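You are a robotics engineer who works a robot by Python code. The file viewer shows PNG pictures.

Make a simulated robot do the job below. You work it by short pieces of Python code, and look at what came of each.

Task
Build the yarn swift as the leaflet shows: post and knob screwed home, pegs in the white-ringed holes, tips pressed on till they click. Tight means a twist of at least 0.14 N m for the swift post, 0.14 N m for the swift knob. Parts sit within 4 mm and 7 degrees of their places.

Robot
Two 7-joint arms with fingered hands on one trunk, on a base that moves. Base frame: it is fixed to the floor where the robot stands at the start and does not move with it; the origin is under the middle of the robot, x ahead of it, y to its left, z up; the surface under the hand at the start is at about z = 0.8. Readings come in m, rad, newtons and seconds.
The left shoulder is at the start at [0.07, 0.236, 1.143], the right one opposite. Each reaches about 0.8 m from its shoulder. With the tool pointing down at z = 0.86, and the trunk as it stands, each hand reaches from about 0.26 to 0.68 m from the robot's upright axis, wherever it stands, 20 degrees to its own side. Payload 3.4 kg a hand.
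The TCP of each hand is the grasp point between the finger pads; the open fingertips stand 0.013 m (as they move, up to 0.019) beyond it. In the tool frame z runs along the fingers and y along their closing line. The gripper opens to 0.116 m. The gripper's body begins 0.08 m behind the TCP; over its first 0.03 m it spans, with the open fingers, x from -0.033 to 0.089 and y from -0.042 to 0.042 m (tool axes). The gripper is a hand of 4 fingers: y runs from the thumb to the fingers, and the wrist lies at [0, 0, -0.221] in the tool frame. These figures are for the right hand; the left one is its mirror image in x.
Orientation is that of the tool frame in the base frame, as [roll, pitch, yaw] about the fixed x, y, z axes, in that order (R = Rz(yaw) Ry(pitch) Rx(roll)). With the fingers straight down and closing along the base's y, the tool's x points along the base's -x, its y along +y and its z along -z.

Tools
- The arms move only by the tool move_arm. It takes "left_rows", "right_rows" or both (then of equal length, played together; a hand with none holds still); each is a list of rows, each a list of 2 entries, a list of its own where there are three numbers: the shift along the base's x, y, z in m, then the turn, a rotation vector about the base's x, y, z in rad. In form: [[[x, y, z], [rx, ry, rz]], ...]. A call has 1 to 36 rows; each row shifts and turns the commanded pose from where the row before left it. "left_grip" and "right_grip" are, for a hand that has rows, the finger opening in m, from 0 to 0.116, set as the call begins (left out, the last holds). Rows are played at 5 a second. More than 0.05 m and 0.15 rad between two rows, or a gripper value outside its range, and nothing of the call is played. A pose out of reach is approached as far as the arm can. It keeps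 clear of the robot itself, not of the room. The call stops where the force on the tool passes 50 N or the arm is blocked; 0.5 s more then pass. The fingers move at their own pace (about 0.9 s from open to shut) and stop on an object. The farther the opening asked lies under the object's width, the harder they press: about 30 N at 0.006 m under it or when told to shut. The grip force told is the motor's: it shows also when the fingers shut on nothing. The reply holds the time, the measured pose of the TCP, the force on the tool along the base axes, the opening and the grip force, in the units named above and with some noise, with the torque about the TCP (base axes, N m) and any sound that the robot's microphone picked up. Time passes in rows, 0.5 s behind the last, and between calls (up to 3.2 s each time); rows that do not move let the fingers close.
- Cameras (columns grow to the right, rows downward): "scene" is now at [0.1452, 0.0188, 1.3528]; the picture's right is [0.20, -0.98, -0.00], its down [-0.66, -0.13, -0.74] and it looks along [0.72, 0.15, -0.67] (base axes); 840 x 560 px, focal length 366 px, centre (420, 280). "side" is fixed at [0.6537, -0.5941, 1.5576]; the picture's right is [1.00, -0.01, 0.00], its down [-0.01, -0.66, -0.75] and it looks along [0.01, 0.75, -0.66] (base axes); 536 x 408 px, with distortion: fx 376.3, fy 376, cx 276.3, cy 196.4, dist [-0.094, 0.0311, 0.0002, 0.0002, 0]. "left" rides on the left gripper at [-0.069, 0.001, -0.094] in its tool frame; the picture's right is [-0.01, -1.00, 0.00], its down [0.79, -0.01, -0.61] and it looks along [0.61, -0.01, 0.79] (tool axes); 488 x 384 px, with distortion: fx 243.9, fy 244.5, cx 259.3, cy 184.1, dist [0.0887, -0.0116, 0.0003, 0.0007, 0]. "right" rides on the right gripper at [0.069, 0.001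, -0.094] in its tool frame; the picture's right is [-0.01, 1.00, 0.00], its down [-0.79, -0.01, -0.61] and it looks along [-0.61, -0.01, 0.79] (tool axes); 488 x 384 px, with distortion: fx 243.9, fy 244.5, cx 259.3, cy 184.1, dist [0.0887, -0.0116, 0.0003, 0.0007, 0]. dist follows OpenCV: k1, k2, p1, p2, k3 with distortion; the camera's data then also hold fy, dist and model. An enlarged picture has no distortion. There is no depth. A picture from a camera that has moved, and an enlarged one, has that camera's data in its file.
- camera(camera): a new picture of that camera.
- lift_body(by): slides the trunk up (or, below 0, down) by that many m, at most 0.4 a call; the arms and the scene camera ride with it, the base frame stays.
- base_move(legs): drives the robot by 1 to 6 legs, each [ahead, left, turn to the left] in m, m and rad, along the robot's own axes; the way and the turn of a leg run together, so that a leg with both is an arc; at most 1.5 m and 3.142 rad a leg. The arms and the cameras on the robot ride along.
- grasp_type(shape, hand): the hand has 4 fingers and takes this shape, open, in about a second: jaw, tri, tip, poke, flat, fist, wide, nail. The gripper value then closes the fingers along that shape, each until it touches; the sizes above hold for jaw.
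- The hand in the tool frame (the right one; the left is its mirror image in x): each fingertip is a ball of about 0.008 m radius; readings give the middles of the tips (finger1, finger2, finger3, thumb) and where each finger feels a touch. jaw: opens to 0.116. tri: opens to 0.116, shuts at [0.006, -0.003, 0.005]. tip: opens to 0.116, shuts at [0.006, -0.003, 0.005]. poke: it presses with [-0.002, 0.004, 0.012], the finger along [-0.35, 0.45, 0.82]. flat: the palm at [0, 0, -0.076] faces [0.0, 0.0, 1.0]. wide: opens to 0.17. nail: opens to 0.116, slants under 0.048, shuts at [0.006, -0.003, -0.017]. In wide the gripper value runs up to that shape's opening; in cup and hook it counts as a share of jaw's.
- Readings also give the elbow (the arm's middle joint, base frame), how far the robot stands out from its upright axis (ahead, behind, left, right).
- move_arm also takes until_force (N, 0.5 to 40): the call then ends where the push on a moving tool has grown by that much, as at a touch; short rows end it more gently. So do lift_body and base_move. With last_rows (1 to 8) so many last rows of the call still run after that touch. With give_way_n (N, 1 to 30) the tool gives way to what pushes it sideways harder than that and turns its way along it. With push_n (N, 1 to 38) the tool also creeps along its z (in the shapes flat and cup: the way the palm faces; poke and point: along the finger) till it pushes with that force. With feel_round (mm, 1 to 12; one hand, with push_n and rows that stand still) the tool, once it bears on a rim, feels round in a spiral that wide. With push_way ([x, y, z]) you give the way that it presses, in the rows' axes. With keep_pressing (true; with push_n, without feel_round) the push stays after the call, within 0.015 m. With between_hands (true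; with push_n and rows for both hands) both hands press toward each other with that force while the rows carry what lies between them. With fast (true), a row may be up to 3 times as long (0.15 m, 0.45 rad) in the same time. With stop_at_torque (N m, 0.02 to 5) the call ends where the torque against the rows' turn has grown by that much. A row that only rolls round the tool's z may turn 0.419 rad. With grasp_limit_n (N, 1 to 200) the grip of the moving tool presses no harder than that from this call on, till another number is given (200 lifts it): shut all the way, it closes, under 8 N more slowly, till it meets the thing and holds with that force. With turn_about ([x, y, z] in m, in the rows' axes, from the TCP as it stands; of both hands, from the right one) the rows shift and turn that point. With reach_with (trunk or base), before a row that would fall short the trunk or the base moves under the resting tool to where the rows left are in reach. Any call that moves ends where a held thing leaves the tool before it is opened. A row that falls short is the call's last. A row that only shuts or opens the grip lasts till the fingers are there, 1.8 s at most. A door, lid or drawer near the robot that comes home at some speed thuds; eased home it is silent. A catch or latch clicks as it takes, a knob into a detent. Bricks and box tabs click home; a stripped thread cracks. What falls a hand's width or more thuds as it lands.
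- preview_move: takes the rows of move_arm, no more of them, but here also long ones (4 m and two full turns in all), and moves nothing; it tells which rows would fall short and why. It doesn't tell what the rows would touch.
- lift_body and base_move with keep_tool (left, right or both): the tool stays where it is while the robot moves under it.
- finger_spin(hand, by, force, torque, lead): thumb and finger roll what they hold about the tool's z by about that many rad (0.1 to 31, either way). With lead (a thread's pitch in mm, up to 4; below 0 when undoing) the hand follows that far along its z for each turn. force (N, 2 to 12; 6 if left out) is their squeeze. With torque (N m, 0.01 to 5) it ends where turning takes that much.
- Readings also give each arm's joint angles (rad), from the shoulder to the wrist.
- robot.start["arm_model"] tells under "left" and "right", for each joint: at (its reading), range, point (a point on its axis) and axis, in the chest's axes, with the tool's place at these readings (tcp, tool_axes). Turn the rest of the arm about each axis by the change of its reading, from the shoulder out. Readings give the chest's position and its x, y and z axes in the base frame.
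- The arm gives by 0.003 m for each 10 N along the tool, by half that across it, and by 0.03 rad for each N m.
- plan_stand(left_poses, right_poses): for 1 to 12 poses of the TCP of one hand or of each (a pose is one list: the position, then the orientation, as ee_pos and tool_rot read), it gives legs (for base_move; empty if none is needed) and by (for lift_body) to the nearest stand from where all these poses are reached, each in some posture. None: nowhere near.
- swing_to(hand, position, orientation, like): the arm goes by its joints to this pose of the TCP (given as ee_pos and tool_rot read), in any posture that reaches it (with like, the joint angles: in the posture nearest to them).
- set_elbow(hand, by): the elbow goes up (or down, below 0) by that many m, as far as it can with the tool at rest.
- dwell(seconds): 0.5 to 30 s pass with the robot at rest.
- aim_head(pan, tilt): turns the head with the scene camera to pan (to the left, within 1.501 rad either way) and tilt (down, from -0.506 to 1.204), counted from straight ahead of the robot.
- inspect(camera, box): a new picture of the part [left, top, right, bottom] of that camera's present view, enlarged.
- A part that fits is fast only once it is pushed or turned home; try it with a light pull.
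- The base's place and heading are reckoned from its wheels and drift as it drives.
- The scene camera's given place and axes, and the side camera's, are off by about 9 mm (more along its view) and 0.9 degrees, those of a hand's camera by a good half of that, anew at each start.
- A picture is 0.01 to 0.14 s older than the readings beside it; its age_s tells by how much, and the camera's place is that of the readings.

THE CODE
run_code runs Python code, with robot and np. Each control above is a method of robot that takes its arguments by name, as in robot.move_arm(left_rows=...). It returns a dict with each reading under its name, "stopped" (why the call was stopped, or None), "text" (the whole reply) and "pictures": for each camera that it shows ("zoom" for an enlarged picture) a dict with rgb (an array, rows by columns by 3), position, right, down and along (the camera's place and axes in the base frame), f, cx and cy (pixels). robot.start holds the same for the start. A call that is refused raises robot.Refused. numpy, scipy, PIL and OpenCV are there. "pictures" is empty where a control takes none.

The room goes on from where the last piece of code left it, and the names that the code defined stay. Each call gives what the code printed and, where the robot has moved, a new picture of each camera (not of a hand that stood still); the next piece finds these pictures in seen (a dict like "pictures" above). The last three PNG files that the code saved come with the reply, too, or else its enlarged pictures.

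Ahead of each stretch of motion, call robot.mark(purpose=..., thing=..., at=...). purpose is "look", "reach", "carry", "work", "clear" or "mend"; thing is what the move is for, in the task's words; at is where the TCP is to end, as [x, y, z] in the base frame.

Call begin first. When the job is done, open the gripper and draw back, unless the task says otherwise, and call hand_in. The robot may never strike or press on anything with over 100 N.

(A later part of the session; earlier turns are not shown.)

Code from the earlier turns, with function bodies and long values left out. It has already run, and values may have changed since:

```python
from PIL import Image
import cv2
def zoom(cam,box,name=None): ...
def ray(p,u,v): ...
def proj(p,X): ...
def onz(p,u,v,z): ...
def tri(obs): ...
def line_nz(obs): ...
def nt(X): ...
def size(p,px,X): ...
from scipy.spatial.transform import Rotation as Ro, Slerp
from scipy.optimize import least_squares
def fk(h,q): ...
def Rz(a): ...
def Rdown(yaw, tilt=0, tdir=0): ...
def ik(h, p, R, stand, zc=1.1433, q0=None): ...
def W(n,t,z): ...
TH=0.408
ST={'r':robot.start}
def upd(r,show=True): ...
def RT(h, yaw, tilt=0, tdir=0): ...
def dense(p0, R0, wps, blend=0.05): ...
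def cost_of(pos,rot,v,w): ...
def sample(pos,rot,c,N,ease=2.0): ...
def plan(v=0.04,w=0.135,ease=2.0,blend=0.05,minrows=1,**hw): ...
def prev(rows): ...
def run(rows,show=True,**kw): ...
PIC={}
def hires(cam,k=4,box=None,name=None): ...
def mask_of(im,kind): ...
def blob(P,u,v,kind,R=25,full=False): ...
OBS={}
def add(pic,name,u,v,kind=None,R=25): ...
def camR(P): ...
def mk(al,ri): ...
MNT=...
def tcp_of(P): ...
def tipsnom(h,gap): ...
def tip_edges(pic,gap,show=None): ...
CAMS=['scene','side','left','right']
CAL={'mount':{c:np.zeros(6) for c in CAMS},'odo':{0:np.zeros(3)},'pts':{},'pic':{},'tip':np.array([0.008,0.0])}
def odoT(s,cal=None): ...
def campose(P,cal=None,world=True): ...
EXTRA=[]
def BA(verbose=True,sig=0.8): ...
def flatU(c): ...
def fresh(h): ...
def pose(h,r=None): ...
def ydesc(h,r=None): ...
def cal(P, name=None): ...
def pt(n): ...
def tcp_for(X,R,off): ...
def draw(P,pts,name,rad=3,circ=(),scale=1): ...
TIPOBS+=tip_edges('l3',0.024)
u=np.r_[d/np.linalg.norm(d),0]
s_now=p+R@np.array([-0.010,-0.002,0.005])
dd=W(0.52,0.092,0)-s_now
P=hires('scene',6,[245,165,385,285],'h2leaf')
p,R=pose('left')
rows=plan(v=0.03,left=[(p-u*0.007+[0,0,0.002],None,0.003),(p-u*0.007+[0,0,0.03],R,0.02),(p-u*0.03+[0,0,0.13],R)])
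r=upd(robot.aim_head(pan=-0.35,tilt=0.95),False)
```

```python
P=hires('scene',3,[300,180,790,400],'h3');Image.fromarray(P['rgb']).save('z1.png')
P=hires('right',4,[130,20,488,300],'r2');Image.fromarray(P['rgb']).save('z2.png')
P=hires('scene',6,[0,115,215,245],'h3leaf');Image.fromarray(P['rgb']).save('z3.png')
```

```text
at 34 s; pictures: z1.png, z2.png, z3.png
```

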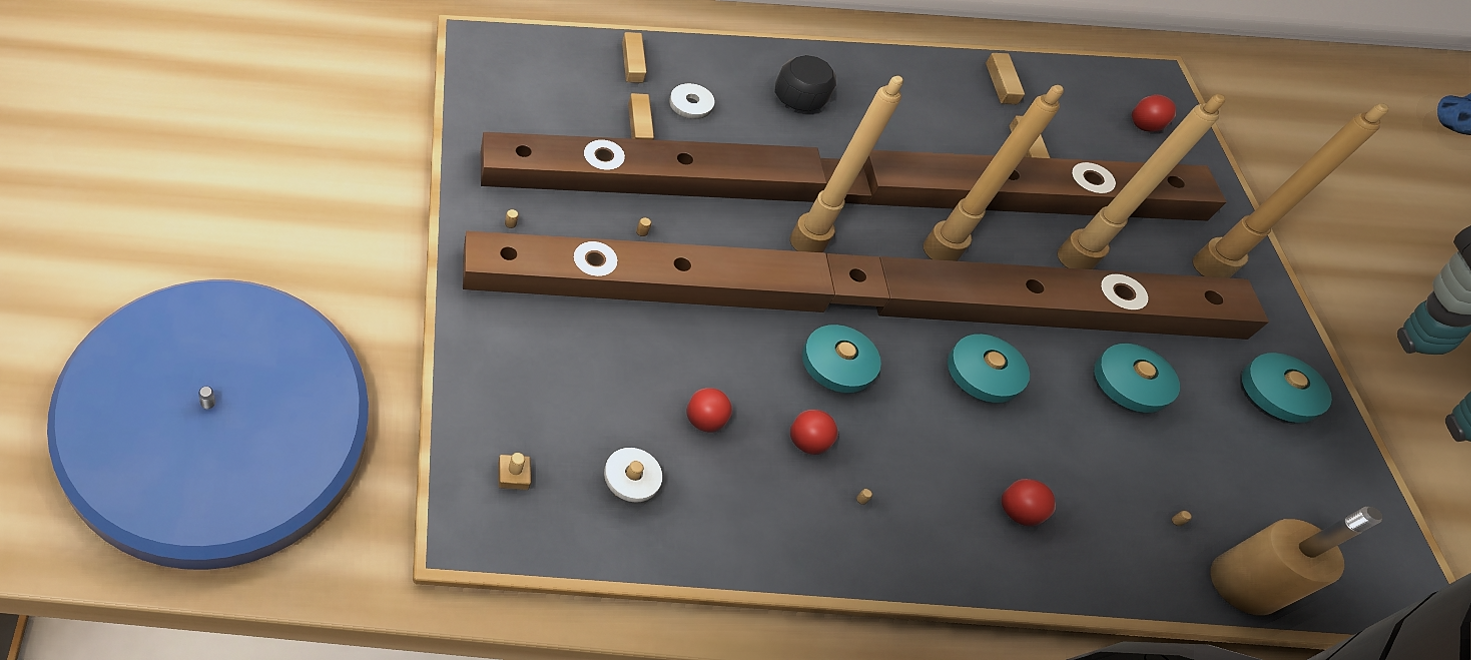

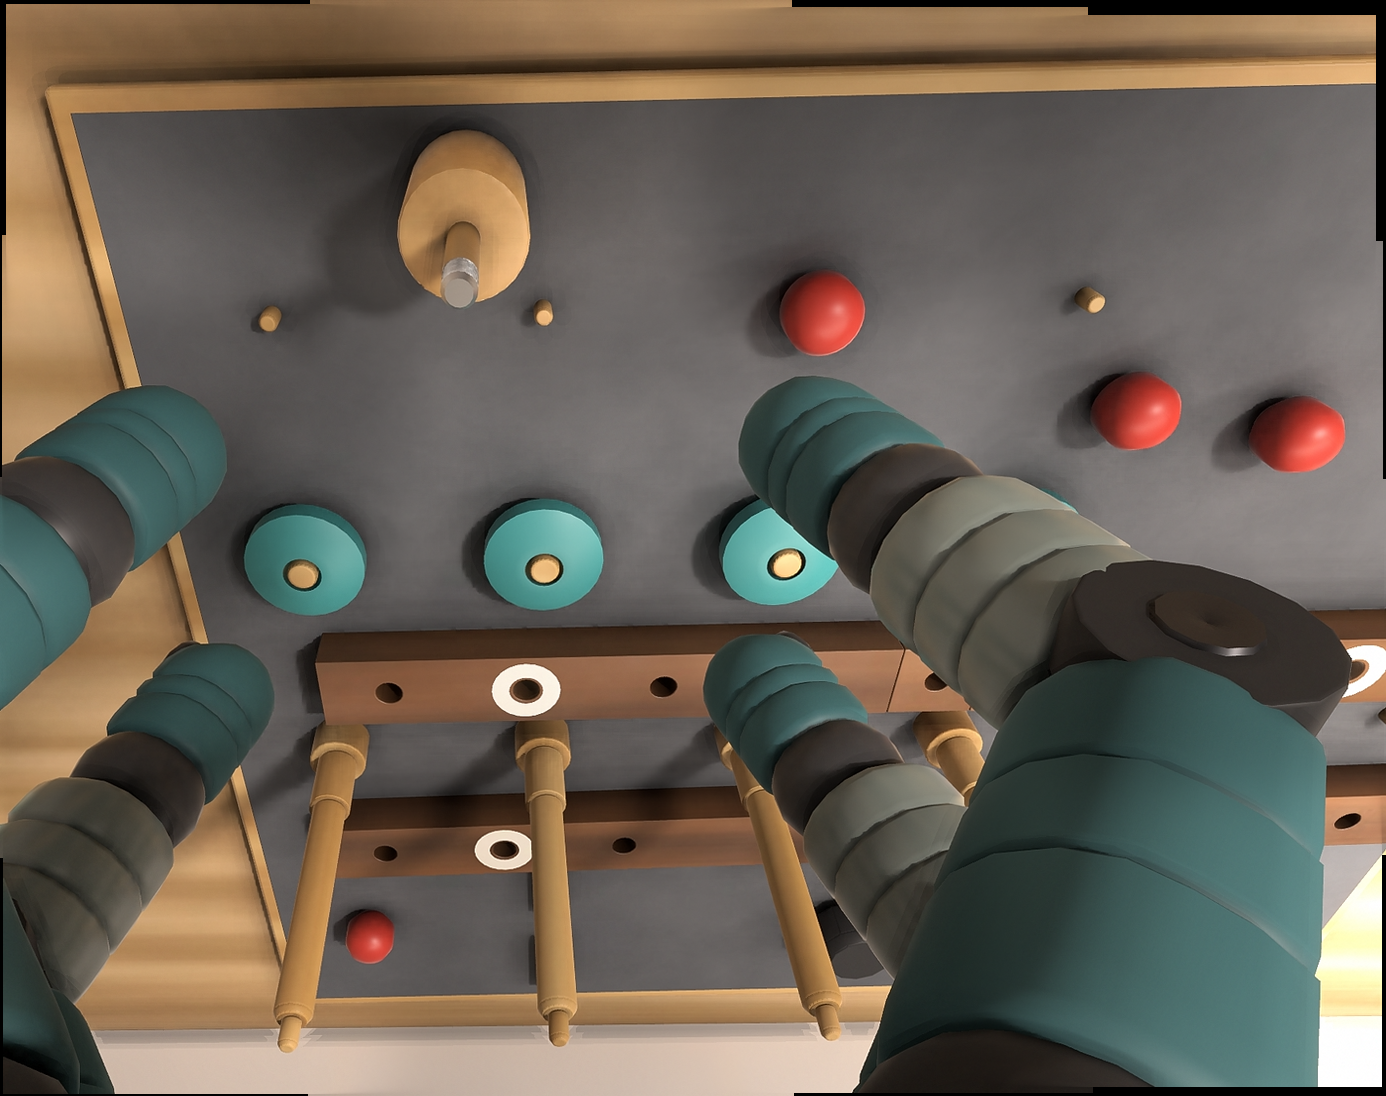

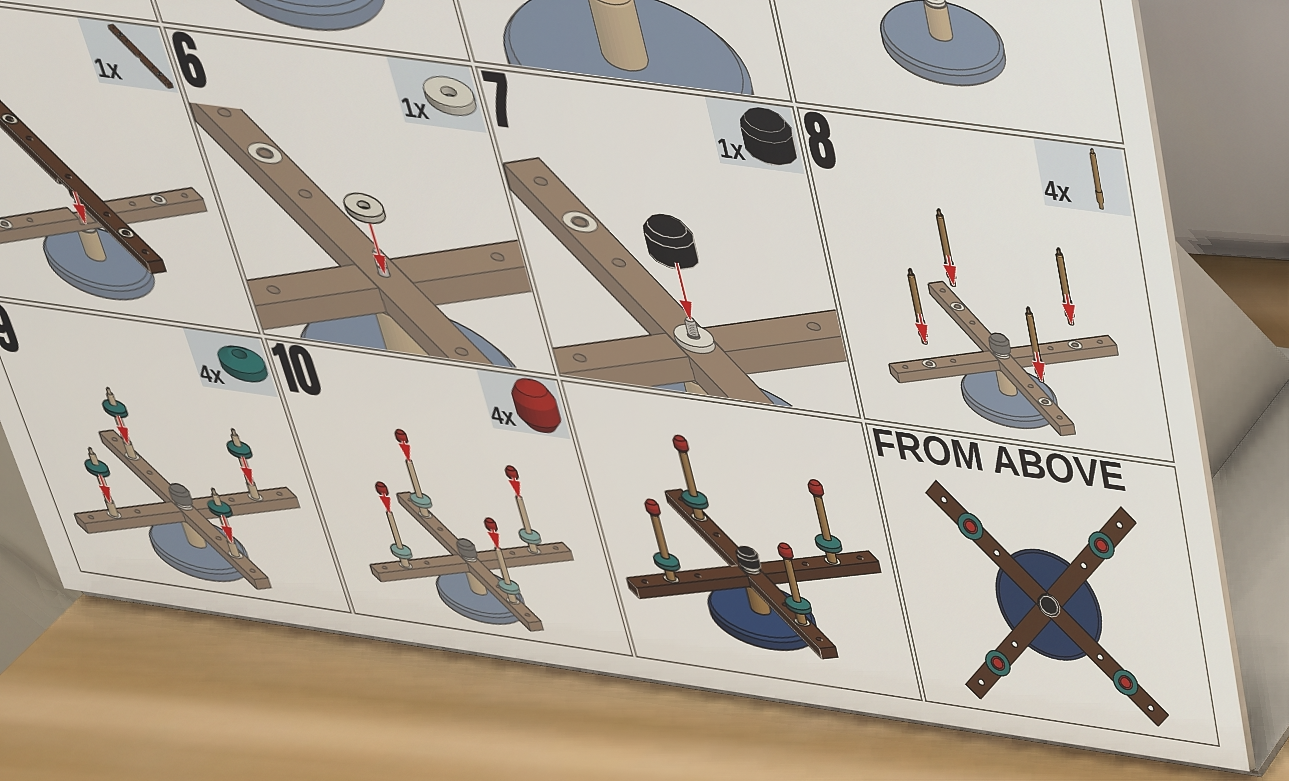

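```python
for n,u,v,k,R in [('U1',509,254,'dark',15),('U2',595,259,'white',30),('U3',682,264,'dark',15),('U4',858,275,'dark',15),('U5',1035,286,'dark',15),('U6',1125,292,'white',32),('U7',1214,298,'dark',15),
 ('L1',523,151,'dark',13),('L2',604,155,'white',28),('L3',685,159,'dark',13),('L6',1094,178,'white',28),('wfar',692,99,'white',30),('wnear',634,473,'white',38),
 ('tip1',710,410,'red',32),('tip2',814,431,'red',32),('tip3',1029,501,'red',36),('tip4',1154,113,'red',30),
 ('pinA',867,493,None,0),('pinB',1186,516,None,0),('pinD',512.5,213.5,None,0),('pinE',645.5,222,None,0),('pinW',517,458,None,0),
 ('d1',847.5,349.5,None,0),('d2',996.5,359.5,None,0),('d3',1146.5,369,None,0),('d4',1298,379,None,0),('post',1372,515,None,0),('studB',206,392,None,0)]: add('h3',n,u,v,k,R)
for n,u,v,k,R in [('U5',664,687,'dark',22),('U6',526,690,'white',44),('U7',389,692,'dark',22),('L3',1348,820,'dark',20),('L5',624,845,'dark',19),('L6',504,850,'white',34),('L7',385,853,'dark',19),
 ('tip1',1298,434,'red',58),('tip2',1136,411,'red',55),('tip3',822,313,'red',54),('tip4',370,936,'red',34),
 ('pinA',1096,302.5,None,0),('pinB',544,315.5,None,0),('pinC',267.5,322,None,0),('d2',787.5,565,None,0),('d3',544.5,570,None,0),('d4',301.5,575,None,0),('post',459,290,None,0),
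 ('peg2',830.5,1033,None,0),('peg3',560,1040,None,0),('peg4',286.5,1045,None,0)]: add('r2',n,u,v,k,R)
TIPOBS+=tip_edges('r2',0.060)
BA()
for n in CAL['pts']: print(n,nt(pt(n)))
P=hires('left',6,[430,190,488,270],'l4');Image.fromarray(P['rgb']).save('z1.png')
```

```text
scene [-0.708   7.0227  1.1182 -7.8466 13.1508 -0.6917] +- [1.1 1.2 1.1 1.6 1.5 1.2]
side [ 0.141  -3.1112 -5.3935 -4.6603 -2.5281  4.4016] +- [1.4 1.6 1.4 1.4 1.4 1.8]
left [-2.7203  1.5947 -0.7625 -2.5145  2.6861 -1.8315] +- [0.2 0.7 0.9 1.5 1.6 1.5]
right [ 1.9959  1.2482 -2.7914 -0.3675  7.7549 11.5437] +- [0.2 0.7 0.9 1.6 1.4 1. ]
tip [0.0078 0.002 ] rms [0.24, 0.2, 0.38, 0.09, 0.23, 0.26, 0.25, 0.12, 0.12, 0.16, 1.42, 0.28, 4.84, 0.09]
odo {0: array([0., 0., 0.]), 1: array([ 0.0008, -0.0012,  0.0003]), 2: array([ 0.0006, -0.004 ,  0.0255])}
h0 14 rms 0.37 worst L3 0.9
h1 19 rms 0.47 worst studfoot 1.1
h2 14 rms 0.61 worst L3 1.8
h3 27 rms 0.52 worst L3 1.3
l1 4 rms 0.49 worst L1 0.7
l2 4 rms 0.81 worst studfoot 1.1
l3 2 rms 1.26 worst studfoot 1.4
r0 23 rms 0.48 worst peg2 1.2
r2 21 rms 51.08 worst L3 234.1
s0 32 rms 0.46 worst peg1 0.9
s1 4 rms 0.14 worst U1 0.2
L1 [ 0.7147 -0.0909  0.8241]
L2 [ 0.715  -0.1411  0.8242]
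L3 [ 0.7127 -0.1898  0.8256]
L5 [ 0.7156 -0.3919  0.8242]
L6 [ 0.7172 -0.4423  0.8233]
L7 [ 0.7159 -0.4919  0.8242]
U1 [ 0.6335 -0.0799  0.824 ]
U2 [ 0.6329 -0.1302  0.8242]
U3 [ 0.6321 -0.1801  0.8241]
U4 [ 0.6309 -0.2803  0.824 ]
U5 [ 0.6294 -0.3806  0.8241]
U6 [ 0.6288 -0.4309  0.8242]
U7 [ 0.6279 -0.4808  0.8241]
d1 [ 0.5781 -0.2634  0.8257]
d2 [ 0.5769 -0.3434  0.8257]
d3 [ 0.5758 -0.4236  0.8257]
d4 [ 0.5746 -0.5039  0.8255]
peg1 [ 0.6682 -0.2639  0.9386]
peg2 [ 0.6678 -0.3446  0.9392]
peg3 [ 0.6662 -0.4247  0.9395]
peg4 [ 0.6651 -0.5052  0.9393]
pinA [ 0.4979 -0.2622  0.8137]
pinB [ 0.4955 -0.4224  0.8138]
pinC [ 0.4943 -0.5026  0.8138]
pinD [ 0.6706 -0.0842  0.8155]
pinE [ 0.6698 -0.1645  0.8151]
pinW [ 0.5008 -0.0814  0.8252]
post [ 0.4631 -0.4426  0.8904]
stud [0.7846 0.1944 0.8315]
studfoot [0.7851 0.1939 0.8184]
tip1 [ 0.5409 -0.1862  0.8167]
tip2 [ 0.5308 -0.24    0.8168]
tip3 [ 0.4966 -0.3422  0.8167]
tip4 [ 0.784  -0.5072  0.8162]
wfar [ 0.7823 -0.207   0.8105]
wnear [ 0.4993 -0.1418  0.8192]
at 34 s; pictures: z1.png
```

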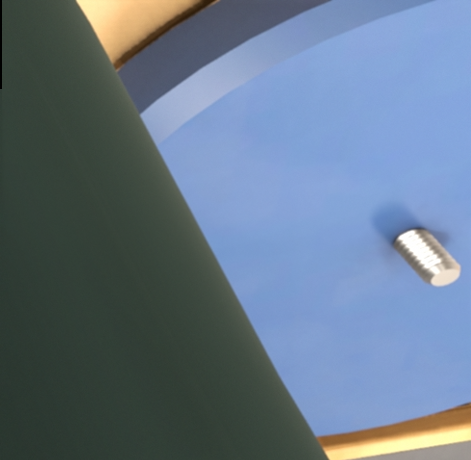

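```python
OBS[('r2','L1')]=OBS.pop(('r2','L3'))
TIPOBS=[t for t in TIPOBS if t[0]!='r2']
add('l4','studB',445,277)
add('l4','studfootB',413,242);add('h3','studfootB',207.5,403)
BA()
for n in ('studB','studfootB','post','U4','wfar','pinB'): print(n,nt(pt(n)),CAL['sig']['pts'][n]*1000)
def circle_fit(obs,c0,r0,z0,fix=None):
    # obs: list of (P,[uv..]) on one horizontal circle; returns x,y,z,r
    def f(x):
        e=[np.linalg.norm(onz(P,u,v,x[2])[:2]-x[:2])-x[3] for P,uvs in obs for u,v in uvs]
        x0=np.r_[c0[:2],z0,r0];w=np.array([1e-3]*4)
        for i in (fix or []): w[i]=100
        return np.r_[e,(x-x0)*w]
    s=least_squares(f,np.r_[c0[:2],z0,r0],x_scale=1e-3);return s.x,np.round(np.abs(s.fun[:-4]).max()*1000,2)
c=pt('post')
print('shoulder',circle_fit([(cal('r2'),[(398,232),(464,168),(530,232),(420,290),(500,291)]),(cal('s0'),[(507,1197),(546,1233),(586,1197),(525,1165)])],c,0.016,0.85))
print('foot',circle_fit([(cal('r2'),[(467,130),(430,145),(505,145)]),(cal('s0'),[(550,1281),(522,1270),(578,1268)])],c,0.016,0.806,fix=[0,1]))
```

```text
scene [-0.3995  7.0804  0.5339 -7.287  12.2374 -0.6657] +- [1.1 1.  1.1 1.4 1.5 1. ]
side [-0.5729 -3.5251 -4.8768 -4.5568 -2.3557  3.079 ] +- [1.4 1.6 1.4 1.4 1.4 1.7]
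left [-2.5585  1.7929 -1.3557 -1.7984  1.211  -2.7804] +- [0.2 0.7 1.  1.4 1.4 1.5]
right [ 1.9689  1.2791 -3.0334 -0.5784  9.2977 10.3835] +- [0.2 0.7 0.9 1.5 1.3 1. ]
tip [0.0076 0.0021] rms [0.2, 0.19, 0.1, 0.19, 0.16, 0.17, 0.13, 0.1, 0.07, 0.13]
odo {0: array([0., 0., 0.]), 1: array([ 0.0008, -0.0014,  0.0008]), 2: array([ 0.0006, -0.0045,  0.0264])}
h0 14 rms 0.3 worst stud 0.5
h1 19 rms 0.44 worst studfoot 1.2
h2 14 rms 0.4 worst stud 0.8
h3 29 rms 0.42 worst d2 0.8
l1 4 rms 0.55 worst L1 0.9
l2 4 rms 0.76 worst L1 0.9
l3 2 rms 1.06 worst studfoot 1.1
l4 2 rms 0.15 worst studfootB 0.2
r0 23 rms 0.48 worst peg2 1.2
r2 21 rms 0.45 worst pinA 0.9
s0 32 rms 0.43 worst pinA 0.9
s1 4 rms 0.24 worst wnear 0.3
studB [0.526  0.0809 0.8318] [0.6469 0.5453 1.243 ]
studfootB [0.5258 0.0812 0.8211] [0.6515 0.5495 1.2532]
post [ 0.463  -0.4423  0.8909] [0.4548 0.3303 1.1958]
U4 [ 0.6307 -0.28    0.8245] [0.4592 0.392  1.176 ]
wfar [ 0.782  -0.2068  0.8111] [0.644  0.5122 1.2726]
pinB [ 0.4954 -0.4221  0.8143] [0.5195 0.3842 1.2359]
shoulder (array([ 0.6008, -0.2226,  0.8507,  0.016 ]), np.float64(0.6))
foot (array([ 0.6005, -0.2223,  0.8091,  0.0158]), np.float64(0.26))
at 34 s; pictures: none, as the robot has not moved
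```

```python
ctr=pt('studB').copy()
c=pt('post');RR=RT('right',1.57)
g=np.array([c[0],c[1],0.841])
lyaw=np.arctan2(0.081-0.47,0.526-0.40);RLv=RT('left',lyaw,0.53,lyaw)
pLv=W(0.40,0.47,1.0)-RLv@MNT['left'][0];print(nt(pLv),lyaw)
robot.mark(purpose="reach",thing="swift post",at=g.tolist())
rows=plan(v=0.03,right=[(g+[0,0,0.06],None,0.03),(g+[0,0,0.03],RR,0.01),(g,RR)],left=[(pLv,RLv)]);prev(rows)
r=run(rows,right_grip=0.04,left_grip=0.116)
p,R=pose('right');print(nt(p),nt(g),Ro.from_matrix(R@RR.T).as_rotvec())
P=hires('right',4,[170,100,350,290],'r3')
draw(cal('r3'),[c],'z1.png',circ=[(c,0.004),([c[0],c[1],0.8507],0.016),([c[0],c[1],0.806],0.016)])
```

```text
[0.4336 0.3682 0.9539] -1.2575529144219821
rows 15
every row is in reach
left fingertips at the last pose, as now bent (base frame): [[0.237, 0.517, 0.941], [0.259, 0.492, 0.96], [0.265, 0.498, 0.96], [0.241, 0.523, 0.943]]
right fingertips at the last pose, as now bent (base frame): [[0.573, -0.253, 0.836], [0.558, -0.218, 0.836], [0.628, -0.188, 0.836], [0.643, -0.223, 0.835]]
t 38.5 stopped: None
  >> left joints allow a turn about the tool's z of: [3.316, -2.618] | right joints allow a turn about the tool's z of: [2.793, -3.142]
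  left ntz [0.4315 0.3687 0.9551] ytilt [-1.258  0.158 -0.482] F [0.4, 0.7, 0.0] M [0.0, 0.01, 0.01] gap 0.1158 grip 0.1 q [ 1.43  1.25 -1.4   1.79 -1.12  1.4   0.4 ]
  right ntz [ 0.4645 -0.4395  0.8415] ytilt [1.571 0.002 0.001] F [0.2, 1.1, 1.0] M [0.01, 0.0, 0.03] gap 0.0406 grip 0.1 q [ 1.5   2.48 -1.85  2.28 -1.74  1.29  0.22]
[ 0.4642 -0.4403  0.8407] [ 0.463  -0.4423  0.841 ] [0.0021 0.0017 0.0001]
at 39 s; pictures: scene, right, left, side, z1.png
```

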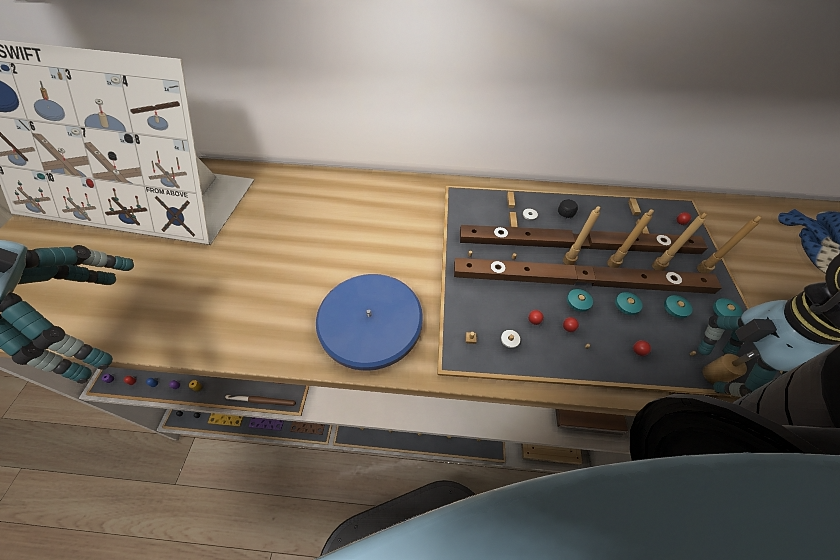

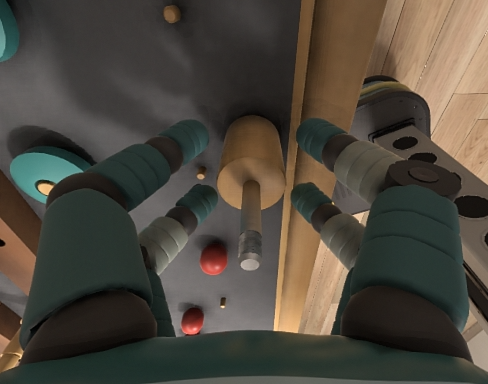

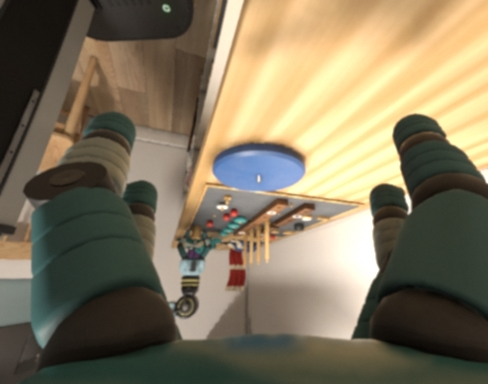

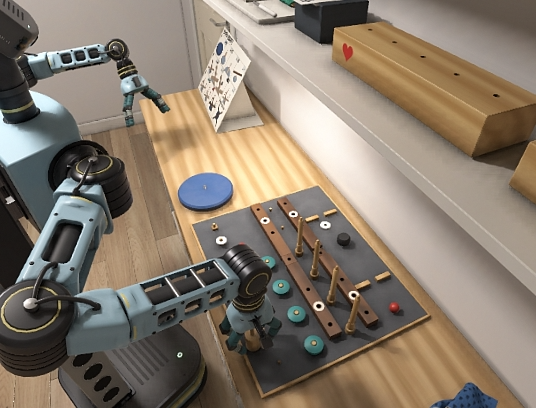

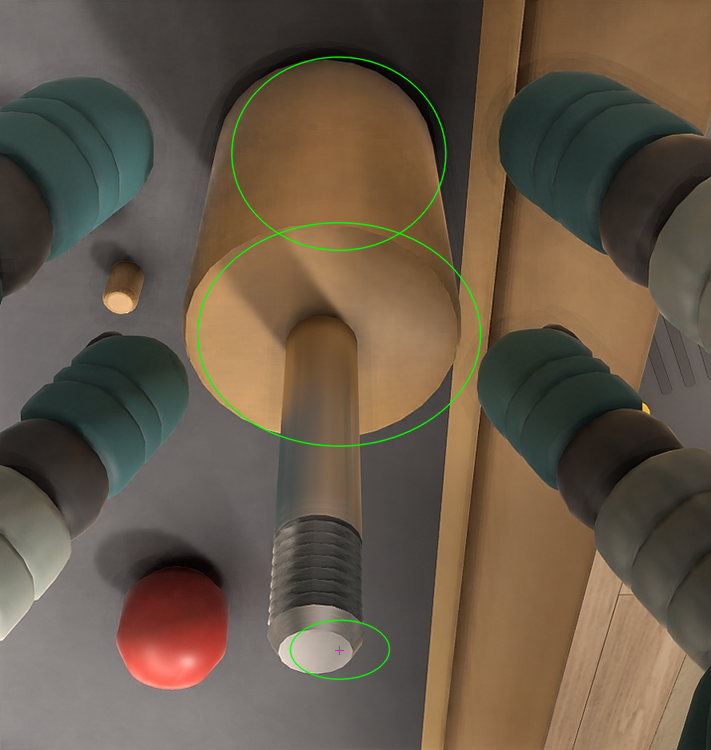

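```python
add('r3','post',315.5,651);add('r3','pinB',118,302);add('r3','tip3',173,628,'red',75)
P=hires('right',4,[0,0,300,345],'r3b');Image.fromarray(P['rgb']).save('z1.png')
P=hires('left',6,[205,140,330,270],'l5');Image.fromarray(P['rgb']).save('z2.png')
P=hires('side',6,[165,160,254,255],'s2');Image.fromarray(P['rgb']).save('z3.png')
```

```text
at 39 s; pictures: z1.png, z2.png, z3.png
```

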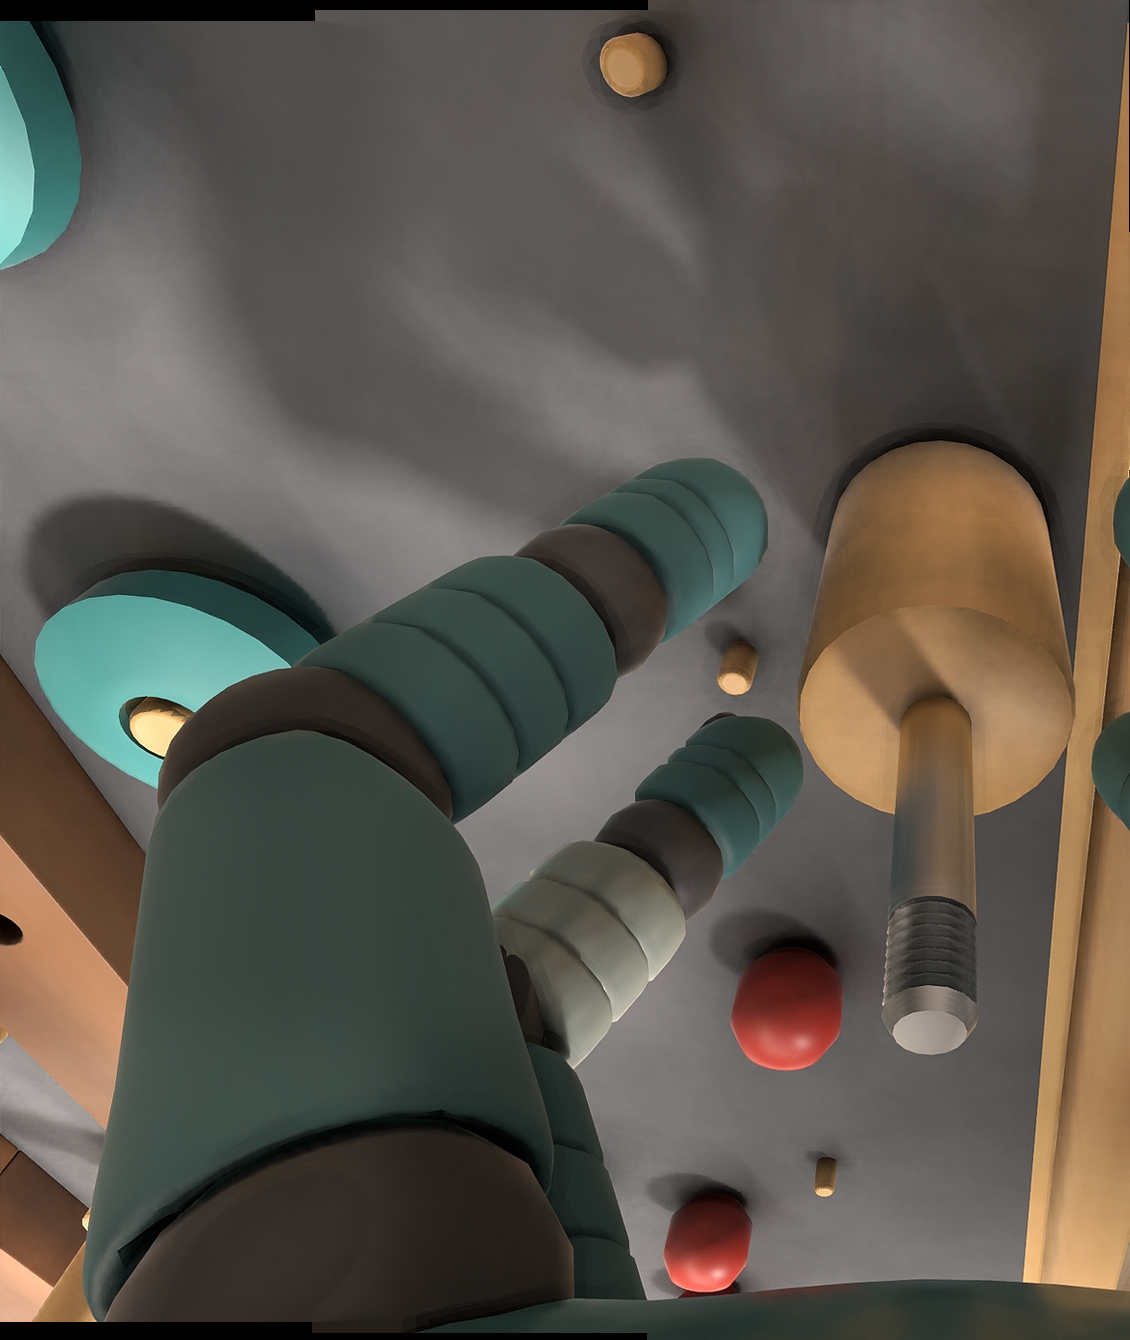

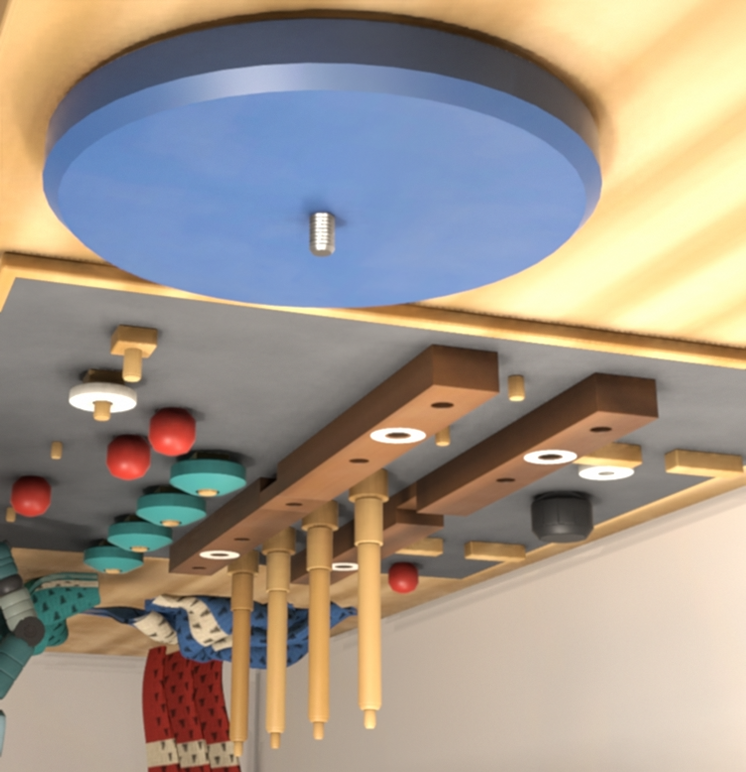

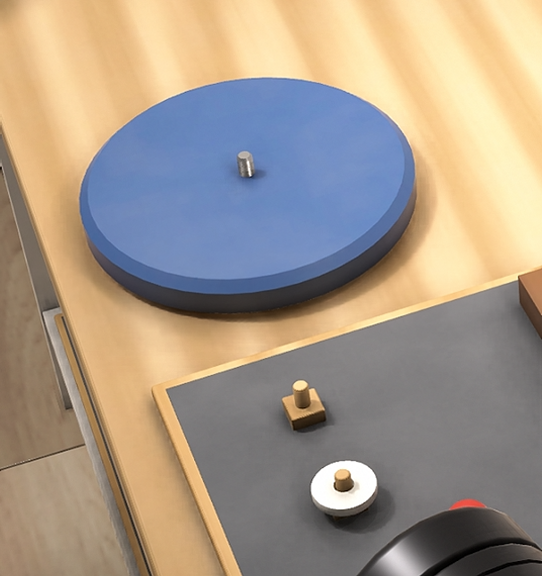

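```python
for k in [k for k in OBS if k[0]=='r3']: OBS.pop(k)
for n,u,v,k,R in [('post',930,1032,None,0),('pinB',733,683,None,0),('pinC',622,67,None,0),('pinA',824,1192,None,0),('tip3',787,1009,'red',75),('tip2',708,1242,'red',60)]: add('r3b',n,u,v,k,R)
for n,u,v,k,R in [('studB',322,252,None,0),('studfootB',321.5,216.5,None,0),('pinW',132,379,None,0),('pinD',516.5,399,None,0),('U1',442,405,None,0),('U2',398,435.5,None,0),('U3',358.5,461,None,0),('U4',294,505,None,0),('U6',220,555,None,0),('L1',600.5,429.5,None,0),('L2',550,457,None,0),('L3',506,480,None,0),('wfar',606,474,None,0),('peg1',370,727.5,None,0),('peg2',319,738,None,0),('peg3',275,747,None,0),('tip4',403,577,None,0),('tip3',31,496,None,0)]: add('l5',n,u,v,k,R)
for n,u,v,k,R in [('studB',245.3,155.5,None,0),('studfootB',246.8,173,None,0),('pinW',301,386,None,0)]: add('s2',n,u,v,k,R)
TIPOBS+=tip_edges('r3',0.040,'z1.png')
BA()
for n in ('studB','studfootB','post','U4','wfar','pinB'): print(n,nt(pt(n)),CAL['sig']['pts'][n]*1000)
```

```text
scene [ 0.05    7.9754 -0.4671 -4.5093 10.9118 -3.7135] +- [0.8 0.8 0.8 1.2 1.3 0.7]
side [ 0.703  -3.8435 -6.188  -3.1901 -3.1019 -1.3374] +- [1.2 1.3 1.  1.1 1.2 1.2]
left [-2.8734  2.231  -1.346  -2.8627  4.1287 -2.897 ] +- [0.1 0.4 0.6 0.7 0.9 0.8]
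right [ 1.5364  1.1666 -3.1732 -6.3222 12.1361  8.7212] +- [0.1 0.4 0.6 0.9 0.9 0.7]
tip [0.0078 0.0009] rms [0.24, 0.17, 0.12, 0.2, 0.31, 0.2, 0.27, 0.12, 0.16, 0.16, 0.26, 0.11, 2.36, 2.03]
odo {0: array([0., 0., 0.]), 1: array([ 0.0008, -0.0018,  0.0014]), 2: array([ 0.0009, -0.0043,  0.0257])}
h0 14 rms 0.38 worst peg1 0.7
h1 19 rms 0.46 worst studfoot 1.1
h2 14 rms 0.46 worst stud 0.8
h3 29 rms 0.46 worst tip4 0.9
l1 4 rms 0.77 worst L1 1.1
l2 4 rms 0.94 worst studfoot 1.4
l3 2 rms 1.72 worst stud 1.8
l4 2 rms 0.95 worst studfootB 1.3
l5 18 rms 0.85 worst studfootB 2.1
r0 23 rms 0.48 worst peg2 1.1
r2 21 rms 0.93 worst post 2.7
r3b 6 rms 1.83 worst post 4.2
s0 32 rms 0.48 worst pinA 1.0
s1 4 rms 0.28 worst pinW 0.4
s2 3 rms 0.64 worst studB 0.7
studB [0.5258 0.0812 0.8331] [0.4223 0.3916 0.6224]
studfootB [0.5256 0.0813 0.8221] [0.4214 0.3939 0.6523]
post [ 0.4646 -0.4425  0.8914] [0.3046 0.246  0.7255]
U4 [ 0.632  -0.2795  0.826 ] [0.3332 0.3113 0.7316]
wfar [ 0.7828 -0.2056  0.8133] [0.4762 0.3883 0.7792]
pinB [ 0.4973 -0.4221  0.8149] [0.2938 0.2896 0.7755]
at 39 s; pictures: z1.png
```

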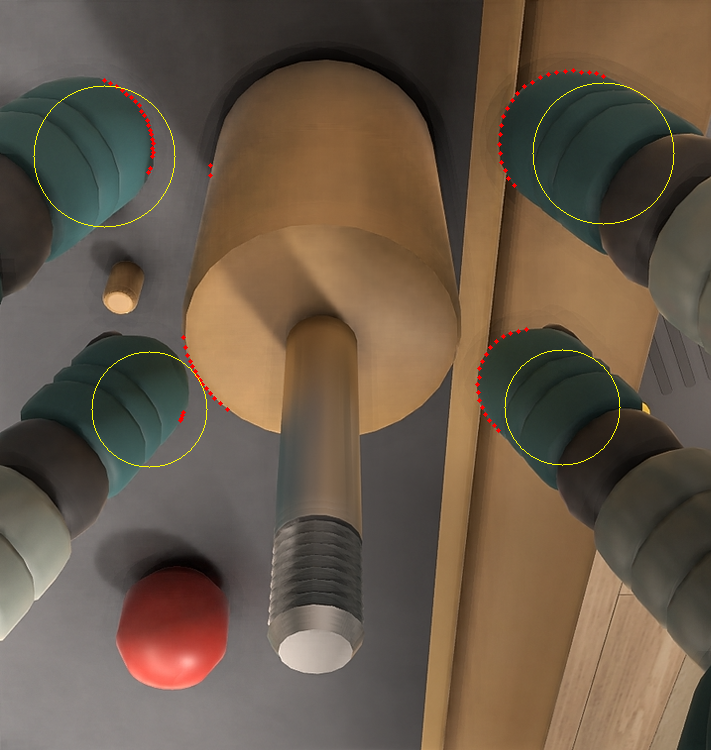

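```python
TIPOBS=TIPOBS[:-2]
def BA(verbose=True,sig=0.8,sp=4e-4,sr=6e-4):
    from collections import Counter
    from scipy.sparse import lil_matrix
    cnt=Counter(n for (_,n) in OBS);names=sorted(n for n in cnt if cnt[n]>1)
    obs=[(pc,n,uv) for (pc,n),uv in OBS.items() if n in names]
    pics=sorted({pc for pc,_,_ in obs});stands=sorted({PIC[pc]['stand'] for pc in pics if PIC[pc]['cam']!='side'}-{0})
    for n in names:
        if n not in CAL['pts']:
            Ra,ta=odoT(ST['stand']);CAL['pts'][n]=Ra@tri([(cal(pc),*uv) for pc,m,uv in obs if m==n])[0]+ta
    def unpack(x):
        c={'mount':{cm:x[6*i:6*i+6] for i,cm in enumerate(CAMS)},'tip':x[24:26],'odo':{0:np.zeros(3)}};k=26
        for s in stands: c['odo'][s]=x[k:k+3];k+=3
        c['pic']={}
        for pc in pics: c['pic'][pc]=x[k:k+6];k+=6
        c['pts']={n:x[k+3*i:k+3*i+3] for i,n in enumerate(names)};return c
    x0=np.concatenate([CAL['mount'][c] for c in CAMS]+[CAL['tip']]+[CAL['odo'].get(s,np.zeros(3)) for s in stands]+[np.r_[CAL['pic'].get(pc,np.zeros(6)),0,0,0][:6] for pc in pics]+[CAL['pts'][n] for n in names])
    by={pc:([n for q,n,_ in obs if q==pc],np.array([uv for q,_,uv in obs if q==pc])) for pc in pics}
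    RC={pc:camR(PIC[pc]) for pc in pics}
    tp=[]
    for pic,i,cc,pts in TIPOBS:
        P=PIC[pic];d=np.c_[(pts-[P['cx'],P['cy']])/P['f'],np.ones(len(pts))];tp.append((P['cam'],cc,d/np.linalg.norm(d,axis=1)[:,None]))
    rv=lambda v: cv2.Rodrigues(np.array(v,float))[0]
    def f(x,parts=False):
        c=unpack(x);r=[];det={};Rm_={cm:rv(c['mount'][cm][3:]) for cm in CAMS}
        od={s:(rv([0,0,o[2]]),np.array([o[0],o[1],0])) for s,o in c['odo'].items()}
        for pc in pics:
            P=PIC[pc];o=P['position']+RC[pc]@c['mount'][P['cam']][:3];R=RC[pc]@Rm_[P['cam']]
            if P['cam']!='side': Ra,ta=od[P['stand']];o=Ra@o+ta;R=Ra@R
            o=o+c['pic'][pc][3:];R=R@rv(c['pic'][pc][:3]);X=(np.array([c['pts'][n] for n in by[pc][0]])-o)@R
            e=X[:,:2]/X[:,2:]*P['f']+[P['cx'],P['cy']]-by[pc][1];det[pc]=e
            r.append((e/np.maximum(sig,0.00015*P['f']/X[:,2:])).ravel());k=0.1 if P['cam']=='side' else 1
            r.append(c['pic'][pc]/(k*np.array([sr,sr,sr,sp,sp,sp])))
        te=[]
        for cm,cc,d in tp:
            t,Rm=MNT[cm];m=c['mount'][cm];o=t+Rm@m[:3];R=Rm@Rm_[cm];X=(cc+[0,0,c['tip'][1]]-o)@R
            e=np.sqrt(X@X-(d@X)**2)-c['tip'][0];te.append(e);r.append(e/0.0002/np.sqrt(len(e)/3))
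        for cm in CAMS:
            s=1 if cm in('scene','side') else 0.55
            r.append(c['mount'][cm]/(s*np.array([.005,.005,.008,.009,.009,.009])))
        r.append((c['tip']-[0.008,0])/[0.001,0.001])
        for s in stands: r.append(c['odo'][s]/[.02,.02,.03])
        for fn in EXTRA: r.append(np.atleast_1d(fn(c)))
        if parts: return det,te
        return np.concatenate(r)
    s=least_squares(f,x0,loss='soft_l1',f_scale=2,x_scale=0.001,max_nfev=25)
    CAL.update(unpack(s.x));det,te=f(s.x,True)
    cov=np.linalg.inv(s.jac.T@s.jac);sg=unpack(np.sqrt(np.diag(cov)));CAL['sig']=sg
    if verbose:
        for cm in CAMS: print(cm,np.round(CAL['mount'][cm]*1000,2),'+-',np.round(sg['mount'][cm]*1000,1))
        print('tip',CAL['tip'],'rms',[round(float(np.sqrt(np.mean(e**2)))*1000,2) for e in te]);print('odo',CAL['odo'])
        for pc in pics:
            e=np.linalg.norm(det[pc],axis=1);print(pc,len(e),'rms',round(float(np.sqrt(np.mean(e**2))),2),'worst',by[pc][0][int(np.argmax(e))],round(float(e.max()),1),np.round(CAL['pic'][pc]*1000,1))
def cal(P,name=None):
    if isinstance(P,str): name=P;P=PIC[P]
    o,R=campose(P)
    if name in CAL['pic']:
        e=np.r_[CAL['pic'][name],0,0,0];R=R@Ro.from_rotvec(e[:3]).as_matrix();o=o+e[3:6]
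    Ra,ta=odoT(ST['stand']);o=Ra.T@(o-ta);R=Ra.T@R
    return dict(P,position=o,right=R[:,0],down=R[:,1],along=R[:,2])
BA()
for n in ('studB','studfootB','post','U4','wfar','pinB'): print(n,nt(pt(n)),CAL['sig']['pts'][n]*1000)
p,R=tcp_of(PIC['r3b']);print('post in tool',R.T@(pt('post')-p))
```

```text
scene [-0.48  7.25 -0.38 -5.68 11.8  -2.62] +- [1.  1.1 1.  1.4 1.4 0.9]
side [-0.61 -3.89 -5.41 -3.61 -2.23  0.42] +- [1.3 1.3 1.3 1.2 1.3 1.3]
left [-2.91  2.21 -1.8  -2.5   3.98 -2.02] +- [0.2 0.6 0.8 0.9 1.1 1. ]
right [ 1.79  1.49 -3.71 -2.96 10.92  9.18] +- [0.2 0.6 0.7 1.1 1.1 0.8]
tip [0.0077 0.0012] rms [0.17, 0.17, 0.07, 0.19, 0.19, 0.17, 0.15, 0.11, 0.09, 0.16, 0.18, 0.13]
odo {0: array([0., 0., 0.]), 1: array([ 0.0008, -0.0017,  0.0011]), 2: array([ 0.0007, -0.0038,  0.0256])}
h0 14 rms 0.31 worst peg1 0.7 [ 0.  -0.1 -0.  -0.2  0.1  0.1]
h1 19 rms 0.41 worst studfoot 1.0 [-0.  -0.3 -0.  -0.1  0.1  0.1]
h2 14 rms 0.44 worst stud 0.8 [ 0.2 -0.  -0.   0.1  0.1 -0. ]
h3 29 rms 0.4 worst tip3 0.7 [-0.2  0.6  0.1  0.  -0.4 -0.1]
l1 4 rms 0.29 worst L1 0.4 [-0.5  0.  -0.   0.1 -0.1  0.5]
l2 4 rms 0.36 worst studfoot 0.5 [ 0.2 -0.1  0.  -0.2  0.1 -0.1]
l3 2 rms 0.4 worst studfoot 0.4 [-0.1  0.   0.   0.1 -0.2  0.1]
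l4 2 rms 0.76 worst studfootB 1.0 [ 0.2 -0.8 -0.  -0.5 -0.2 -0.5]
l5 18 rms 0.72 worst studfootB 1.5 [ 0.2  1.4 -0.1  0.9  0.5  0. ]
r0 23 rms 0.48 worst peg2 1.2 [-0.1 -0.   0.4  0.2 -0.  -0.1]
r2 21 rms 0.49 worst peg2 1.0 [-0.1  0.1 -0.2  0.6  0.2  0.1]
r3b 6 rms 0.41 worst post 0.8 [-0.1  0.1  0.  -1.1 -0.1 -0. ]
s0 32 rms 0.42 worst pinA 0.8 [-0.  0. -0.  0. -0. -0.]
s1 4 rms 0.27 worst U1 0.3 [0. 0. 0. 0. 0. 0.]
s2 3 rms 0.65 worst studB 0.9 [ 0. -0.  0. -0.  0.  0.]
studB [0.5257 0.081  0.8328] [0.5404 0.5337 0.8674]
studfootB [0.5256 0.0811 0.8217] [0.5378 0.5329 0.8788]
post [ 0.4638 -0.4424  0.892 ] [0.5133 0.4517 0.9207]
U4 [ 0.6312 -0.2798  0.8259] [0.497  0.4758 0.9331]
wfar [ 0.7822 -0.2062  0.8131] [0.6126 0.5495 0.9972]
pinB [ 0.4964 -0.4222  0.8152] [0.5144 0.4743 0.9528]
post in tool [ 0.002   0.0005 -0.0513]
at 39 s; pictures: none, as the robot has not moved
```

```python
Z0=[[0,0,0],[0,0,0]]
def touch(h,r=None):
    r=r or ST['r'];print('  tips',r[h+'_fingertips'],'|',[l for l in r['text'].split('\n') if l.startswith((h+'_touch',h+'_mean'))])
sh=R@np.array([0.0018,0.0005,0])
r=upd(robot.move_arm(right_rows=[[sh.tolist(),[0,0,0]]]+[Z0]*7,right_grip=0.0,grasp_limit_n=18),'right');touch('right')
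P=hires('right',4,[170,100,350,290],'r4');Image.fromarray(P['rgb']).save('z1.png')
```

```text
t 40.7 stopped: None
  >> right joints allow a turn about the tool's z of: [2.793, -3.142]
  right ntz [ 0.4629 -0.4429  0.8416] ytilt [1.571 0.002 0.001] F [-0.8, 0.0, 1.2] M [-0.02, -0.01, 0.04] gap 0.0049 grip 18.2 q [ 1.5   2.49 -1.85  2.27 -1.74  1.29  0.21]
  tips [[0.0192, 0.009, 0.0047], [-0.019, 0.0109, 0.0035], [-0.0191, -0.0086, 0.0049], [0.0186, -0.0068, 0.003]] | ['right_mean force: [0.08, 0.02, 0.56]', 'right_touch: [[0.0135, 0.0069, 0.0053], [-0.0144, 0.0087, 0.0024], [-0.0146, -0.0057, 0.0043], [0.0152, -0.0038, 0.0025]]']
at 41 s; pictures: scene, right, side, z1.png
```

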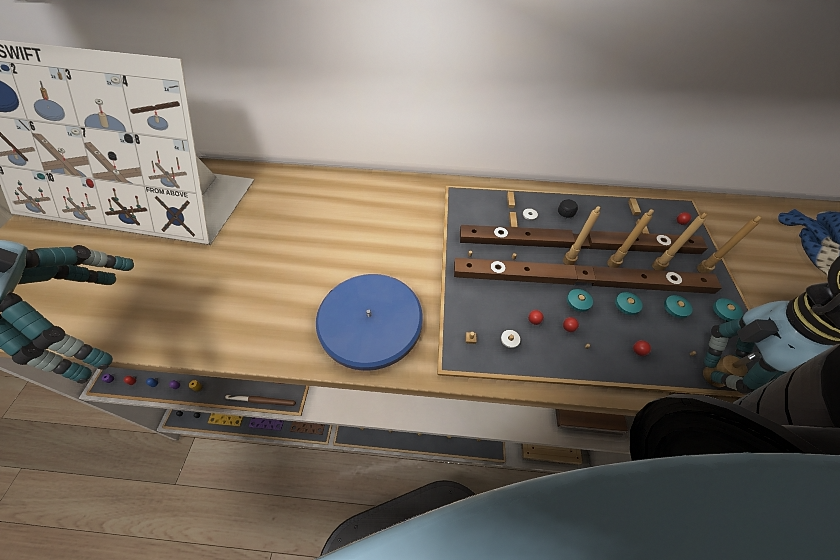

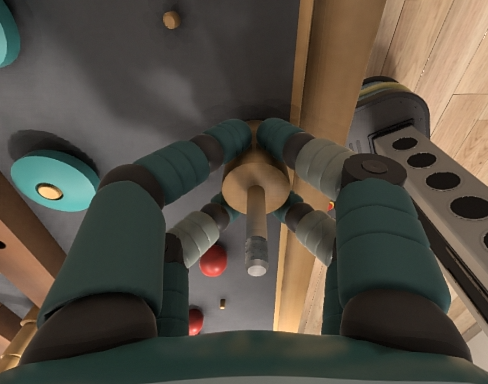

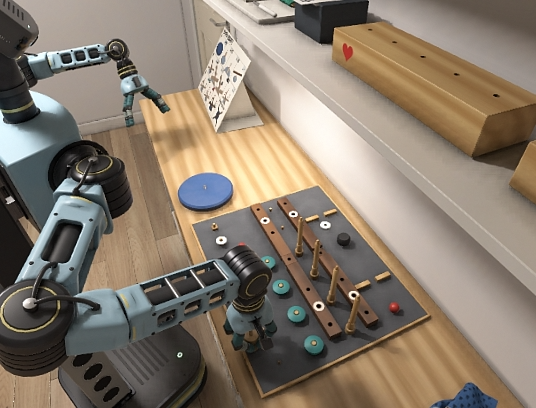

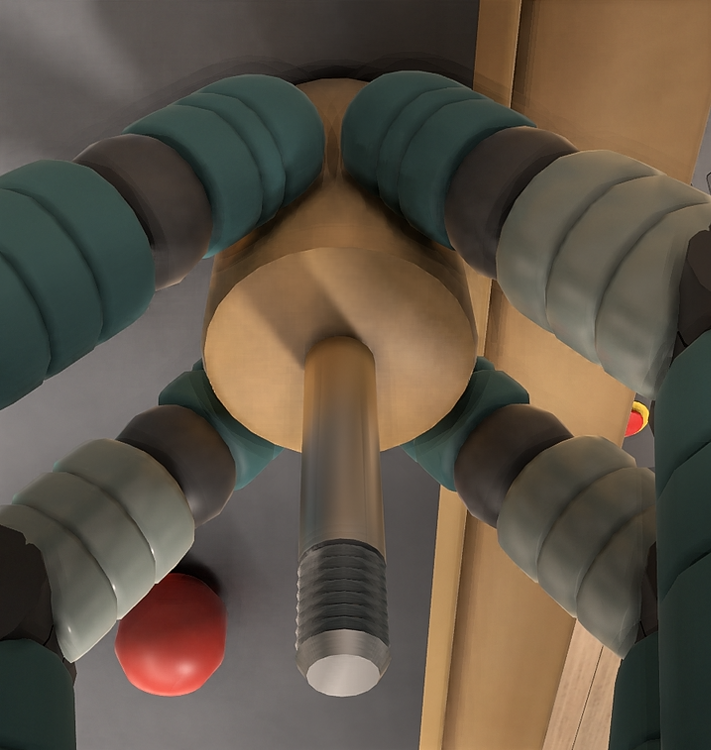

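```python
p,R=pose('right');ctr=pt('studB').copy()
g=np.array([ctr[0],ctr[1],0.8745])
robot.mark(purpose="carry",thing="swift post",at=g.tolist())
wps=[(p+[0,0,0.06],RT('right',1.7),0.045),(W(0.52,-0.2,0.915),RT('right',3.1),0.15),(g+[0,0,0.035],RT('right',4.6),0.03),(g,RT('right',4.7))]
rows=plan(v=0.04,w=0.145,right=wps);prev(rows)
r=run(rows,'right');touch('right')
p,R=pose('right');print(nt(p),nt(g),Ro.from_matrix(R@wps[-1][1].T).as_rotvec())
P=hires('right',4,[170,100,350,290],'r5');Image.fromarray(P['rgb']).save('z1.png')
P=hires('left',6,[220,160,300,250],'l6');Image.fromarray(P['rgb'][::-1,::-1]).save('z2.png')
P=hires('scene',6,[300,250,440,343],'h4');Image.fromarray(P['rgb']).save('z3.png')
```

```text
rows 25
right hand would fall short: row 8, 9, 11 (row 8: joint 4 at its end (1 is at the shoulder); short by 0.013 m and 0.07 rad; another posture of the arm reaches the last pose; with reach_with the robot looks for a place from which the rows are in reach)
right fingertips at the last pose, as now bent (base frame): [[0.45, 0.303, 0.869], [0.467, 0.268, 0.871], [0.45, 0.261, 0.87], [0.436, 0.296, 0.871]]
t 42.9 stopped: None
  >> right hand out of reach, approached as far as the arm can: row 8 (row 8: joint 4 at its end (1 is at the shoulder); short by 0.023 m and 0.122 rad) | right joints allow a turn about the tool's z of: [3.142, -2.793]
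  right ntz [ 0.4892 -0.3298  0.9065] ytilt [ 2.356  0.003 -0.002] F [0.1, 0.2, -1.6] M [0.01, 0.01, 0.02] gap 0.0035 grip 17.9 q [ 1.47  2.26 -1.57  2.51 -1.6   1.47 -0.12]
  tips [[0.0192, 0.0071, 0.0038], [-0.0186, 0.0073, 0.0026], [-0.0187, -0.0064, 0.0038], [0.0193, -0.0041, 0.0021]] | ['right_touch: [[0.0164, 0.0032, 0.0037], [-0.0158, 0.0047, 0.0032], [-0.0149, -0.0059, 0.0046], [0.0169, -0.0014, 0.0025]]']
[ 0.4905 -0.3312  0.9079] [0.5257 0.081  0.8745] [-0.0016 -0.0022 -2.3442]
at 43 s; pictures: scene, right, side, z1.png, z2.png, z3.png
```

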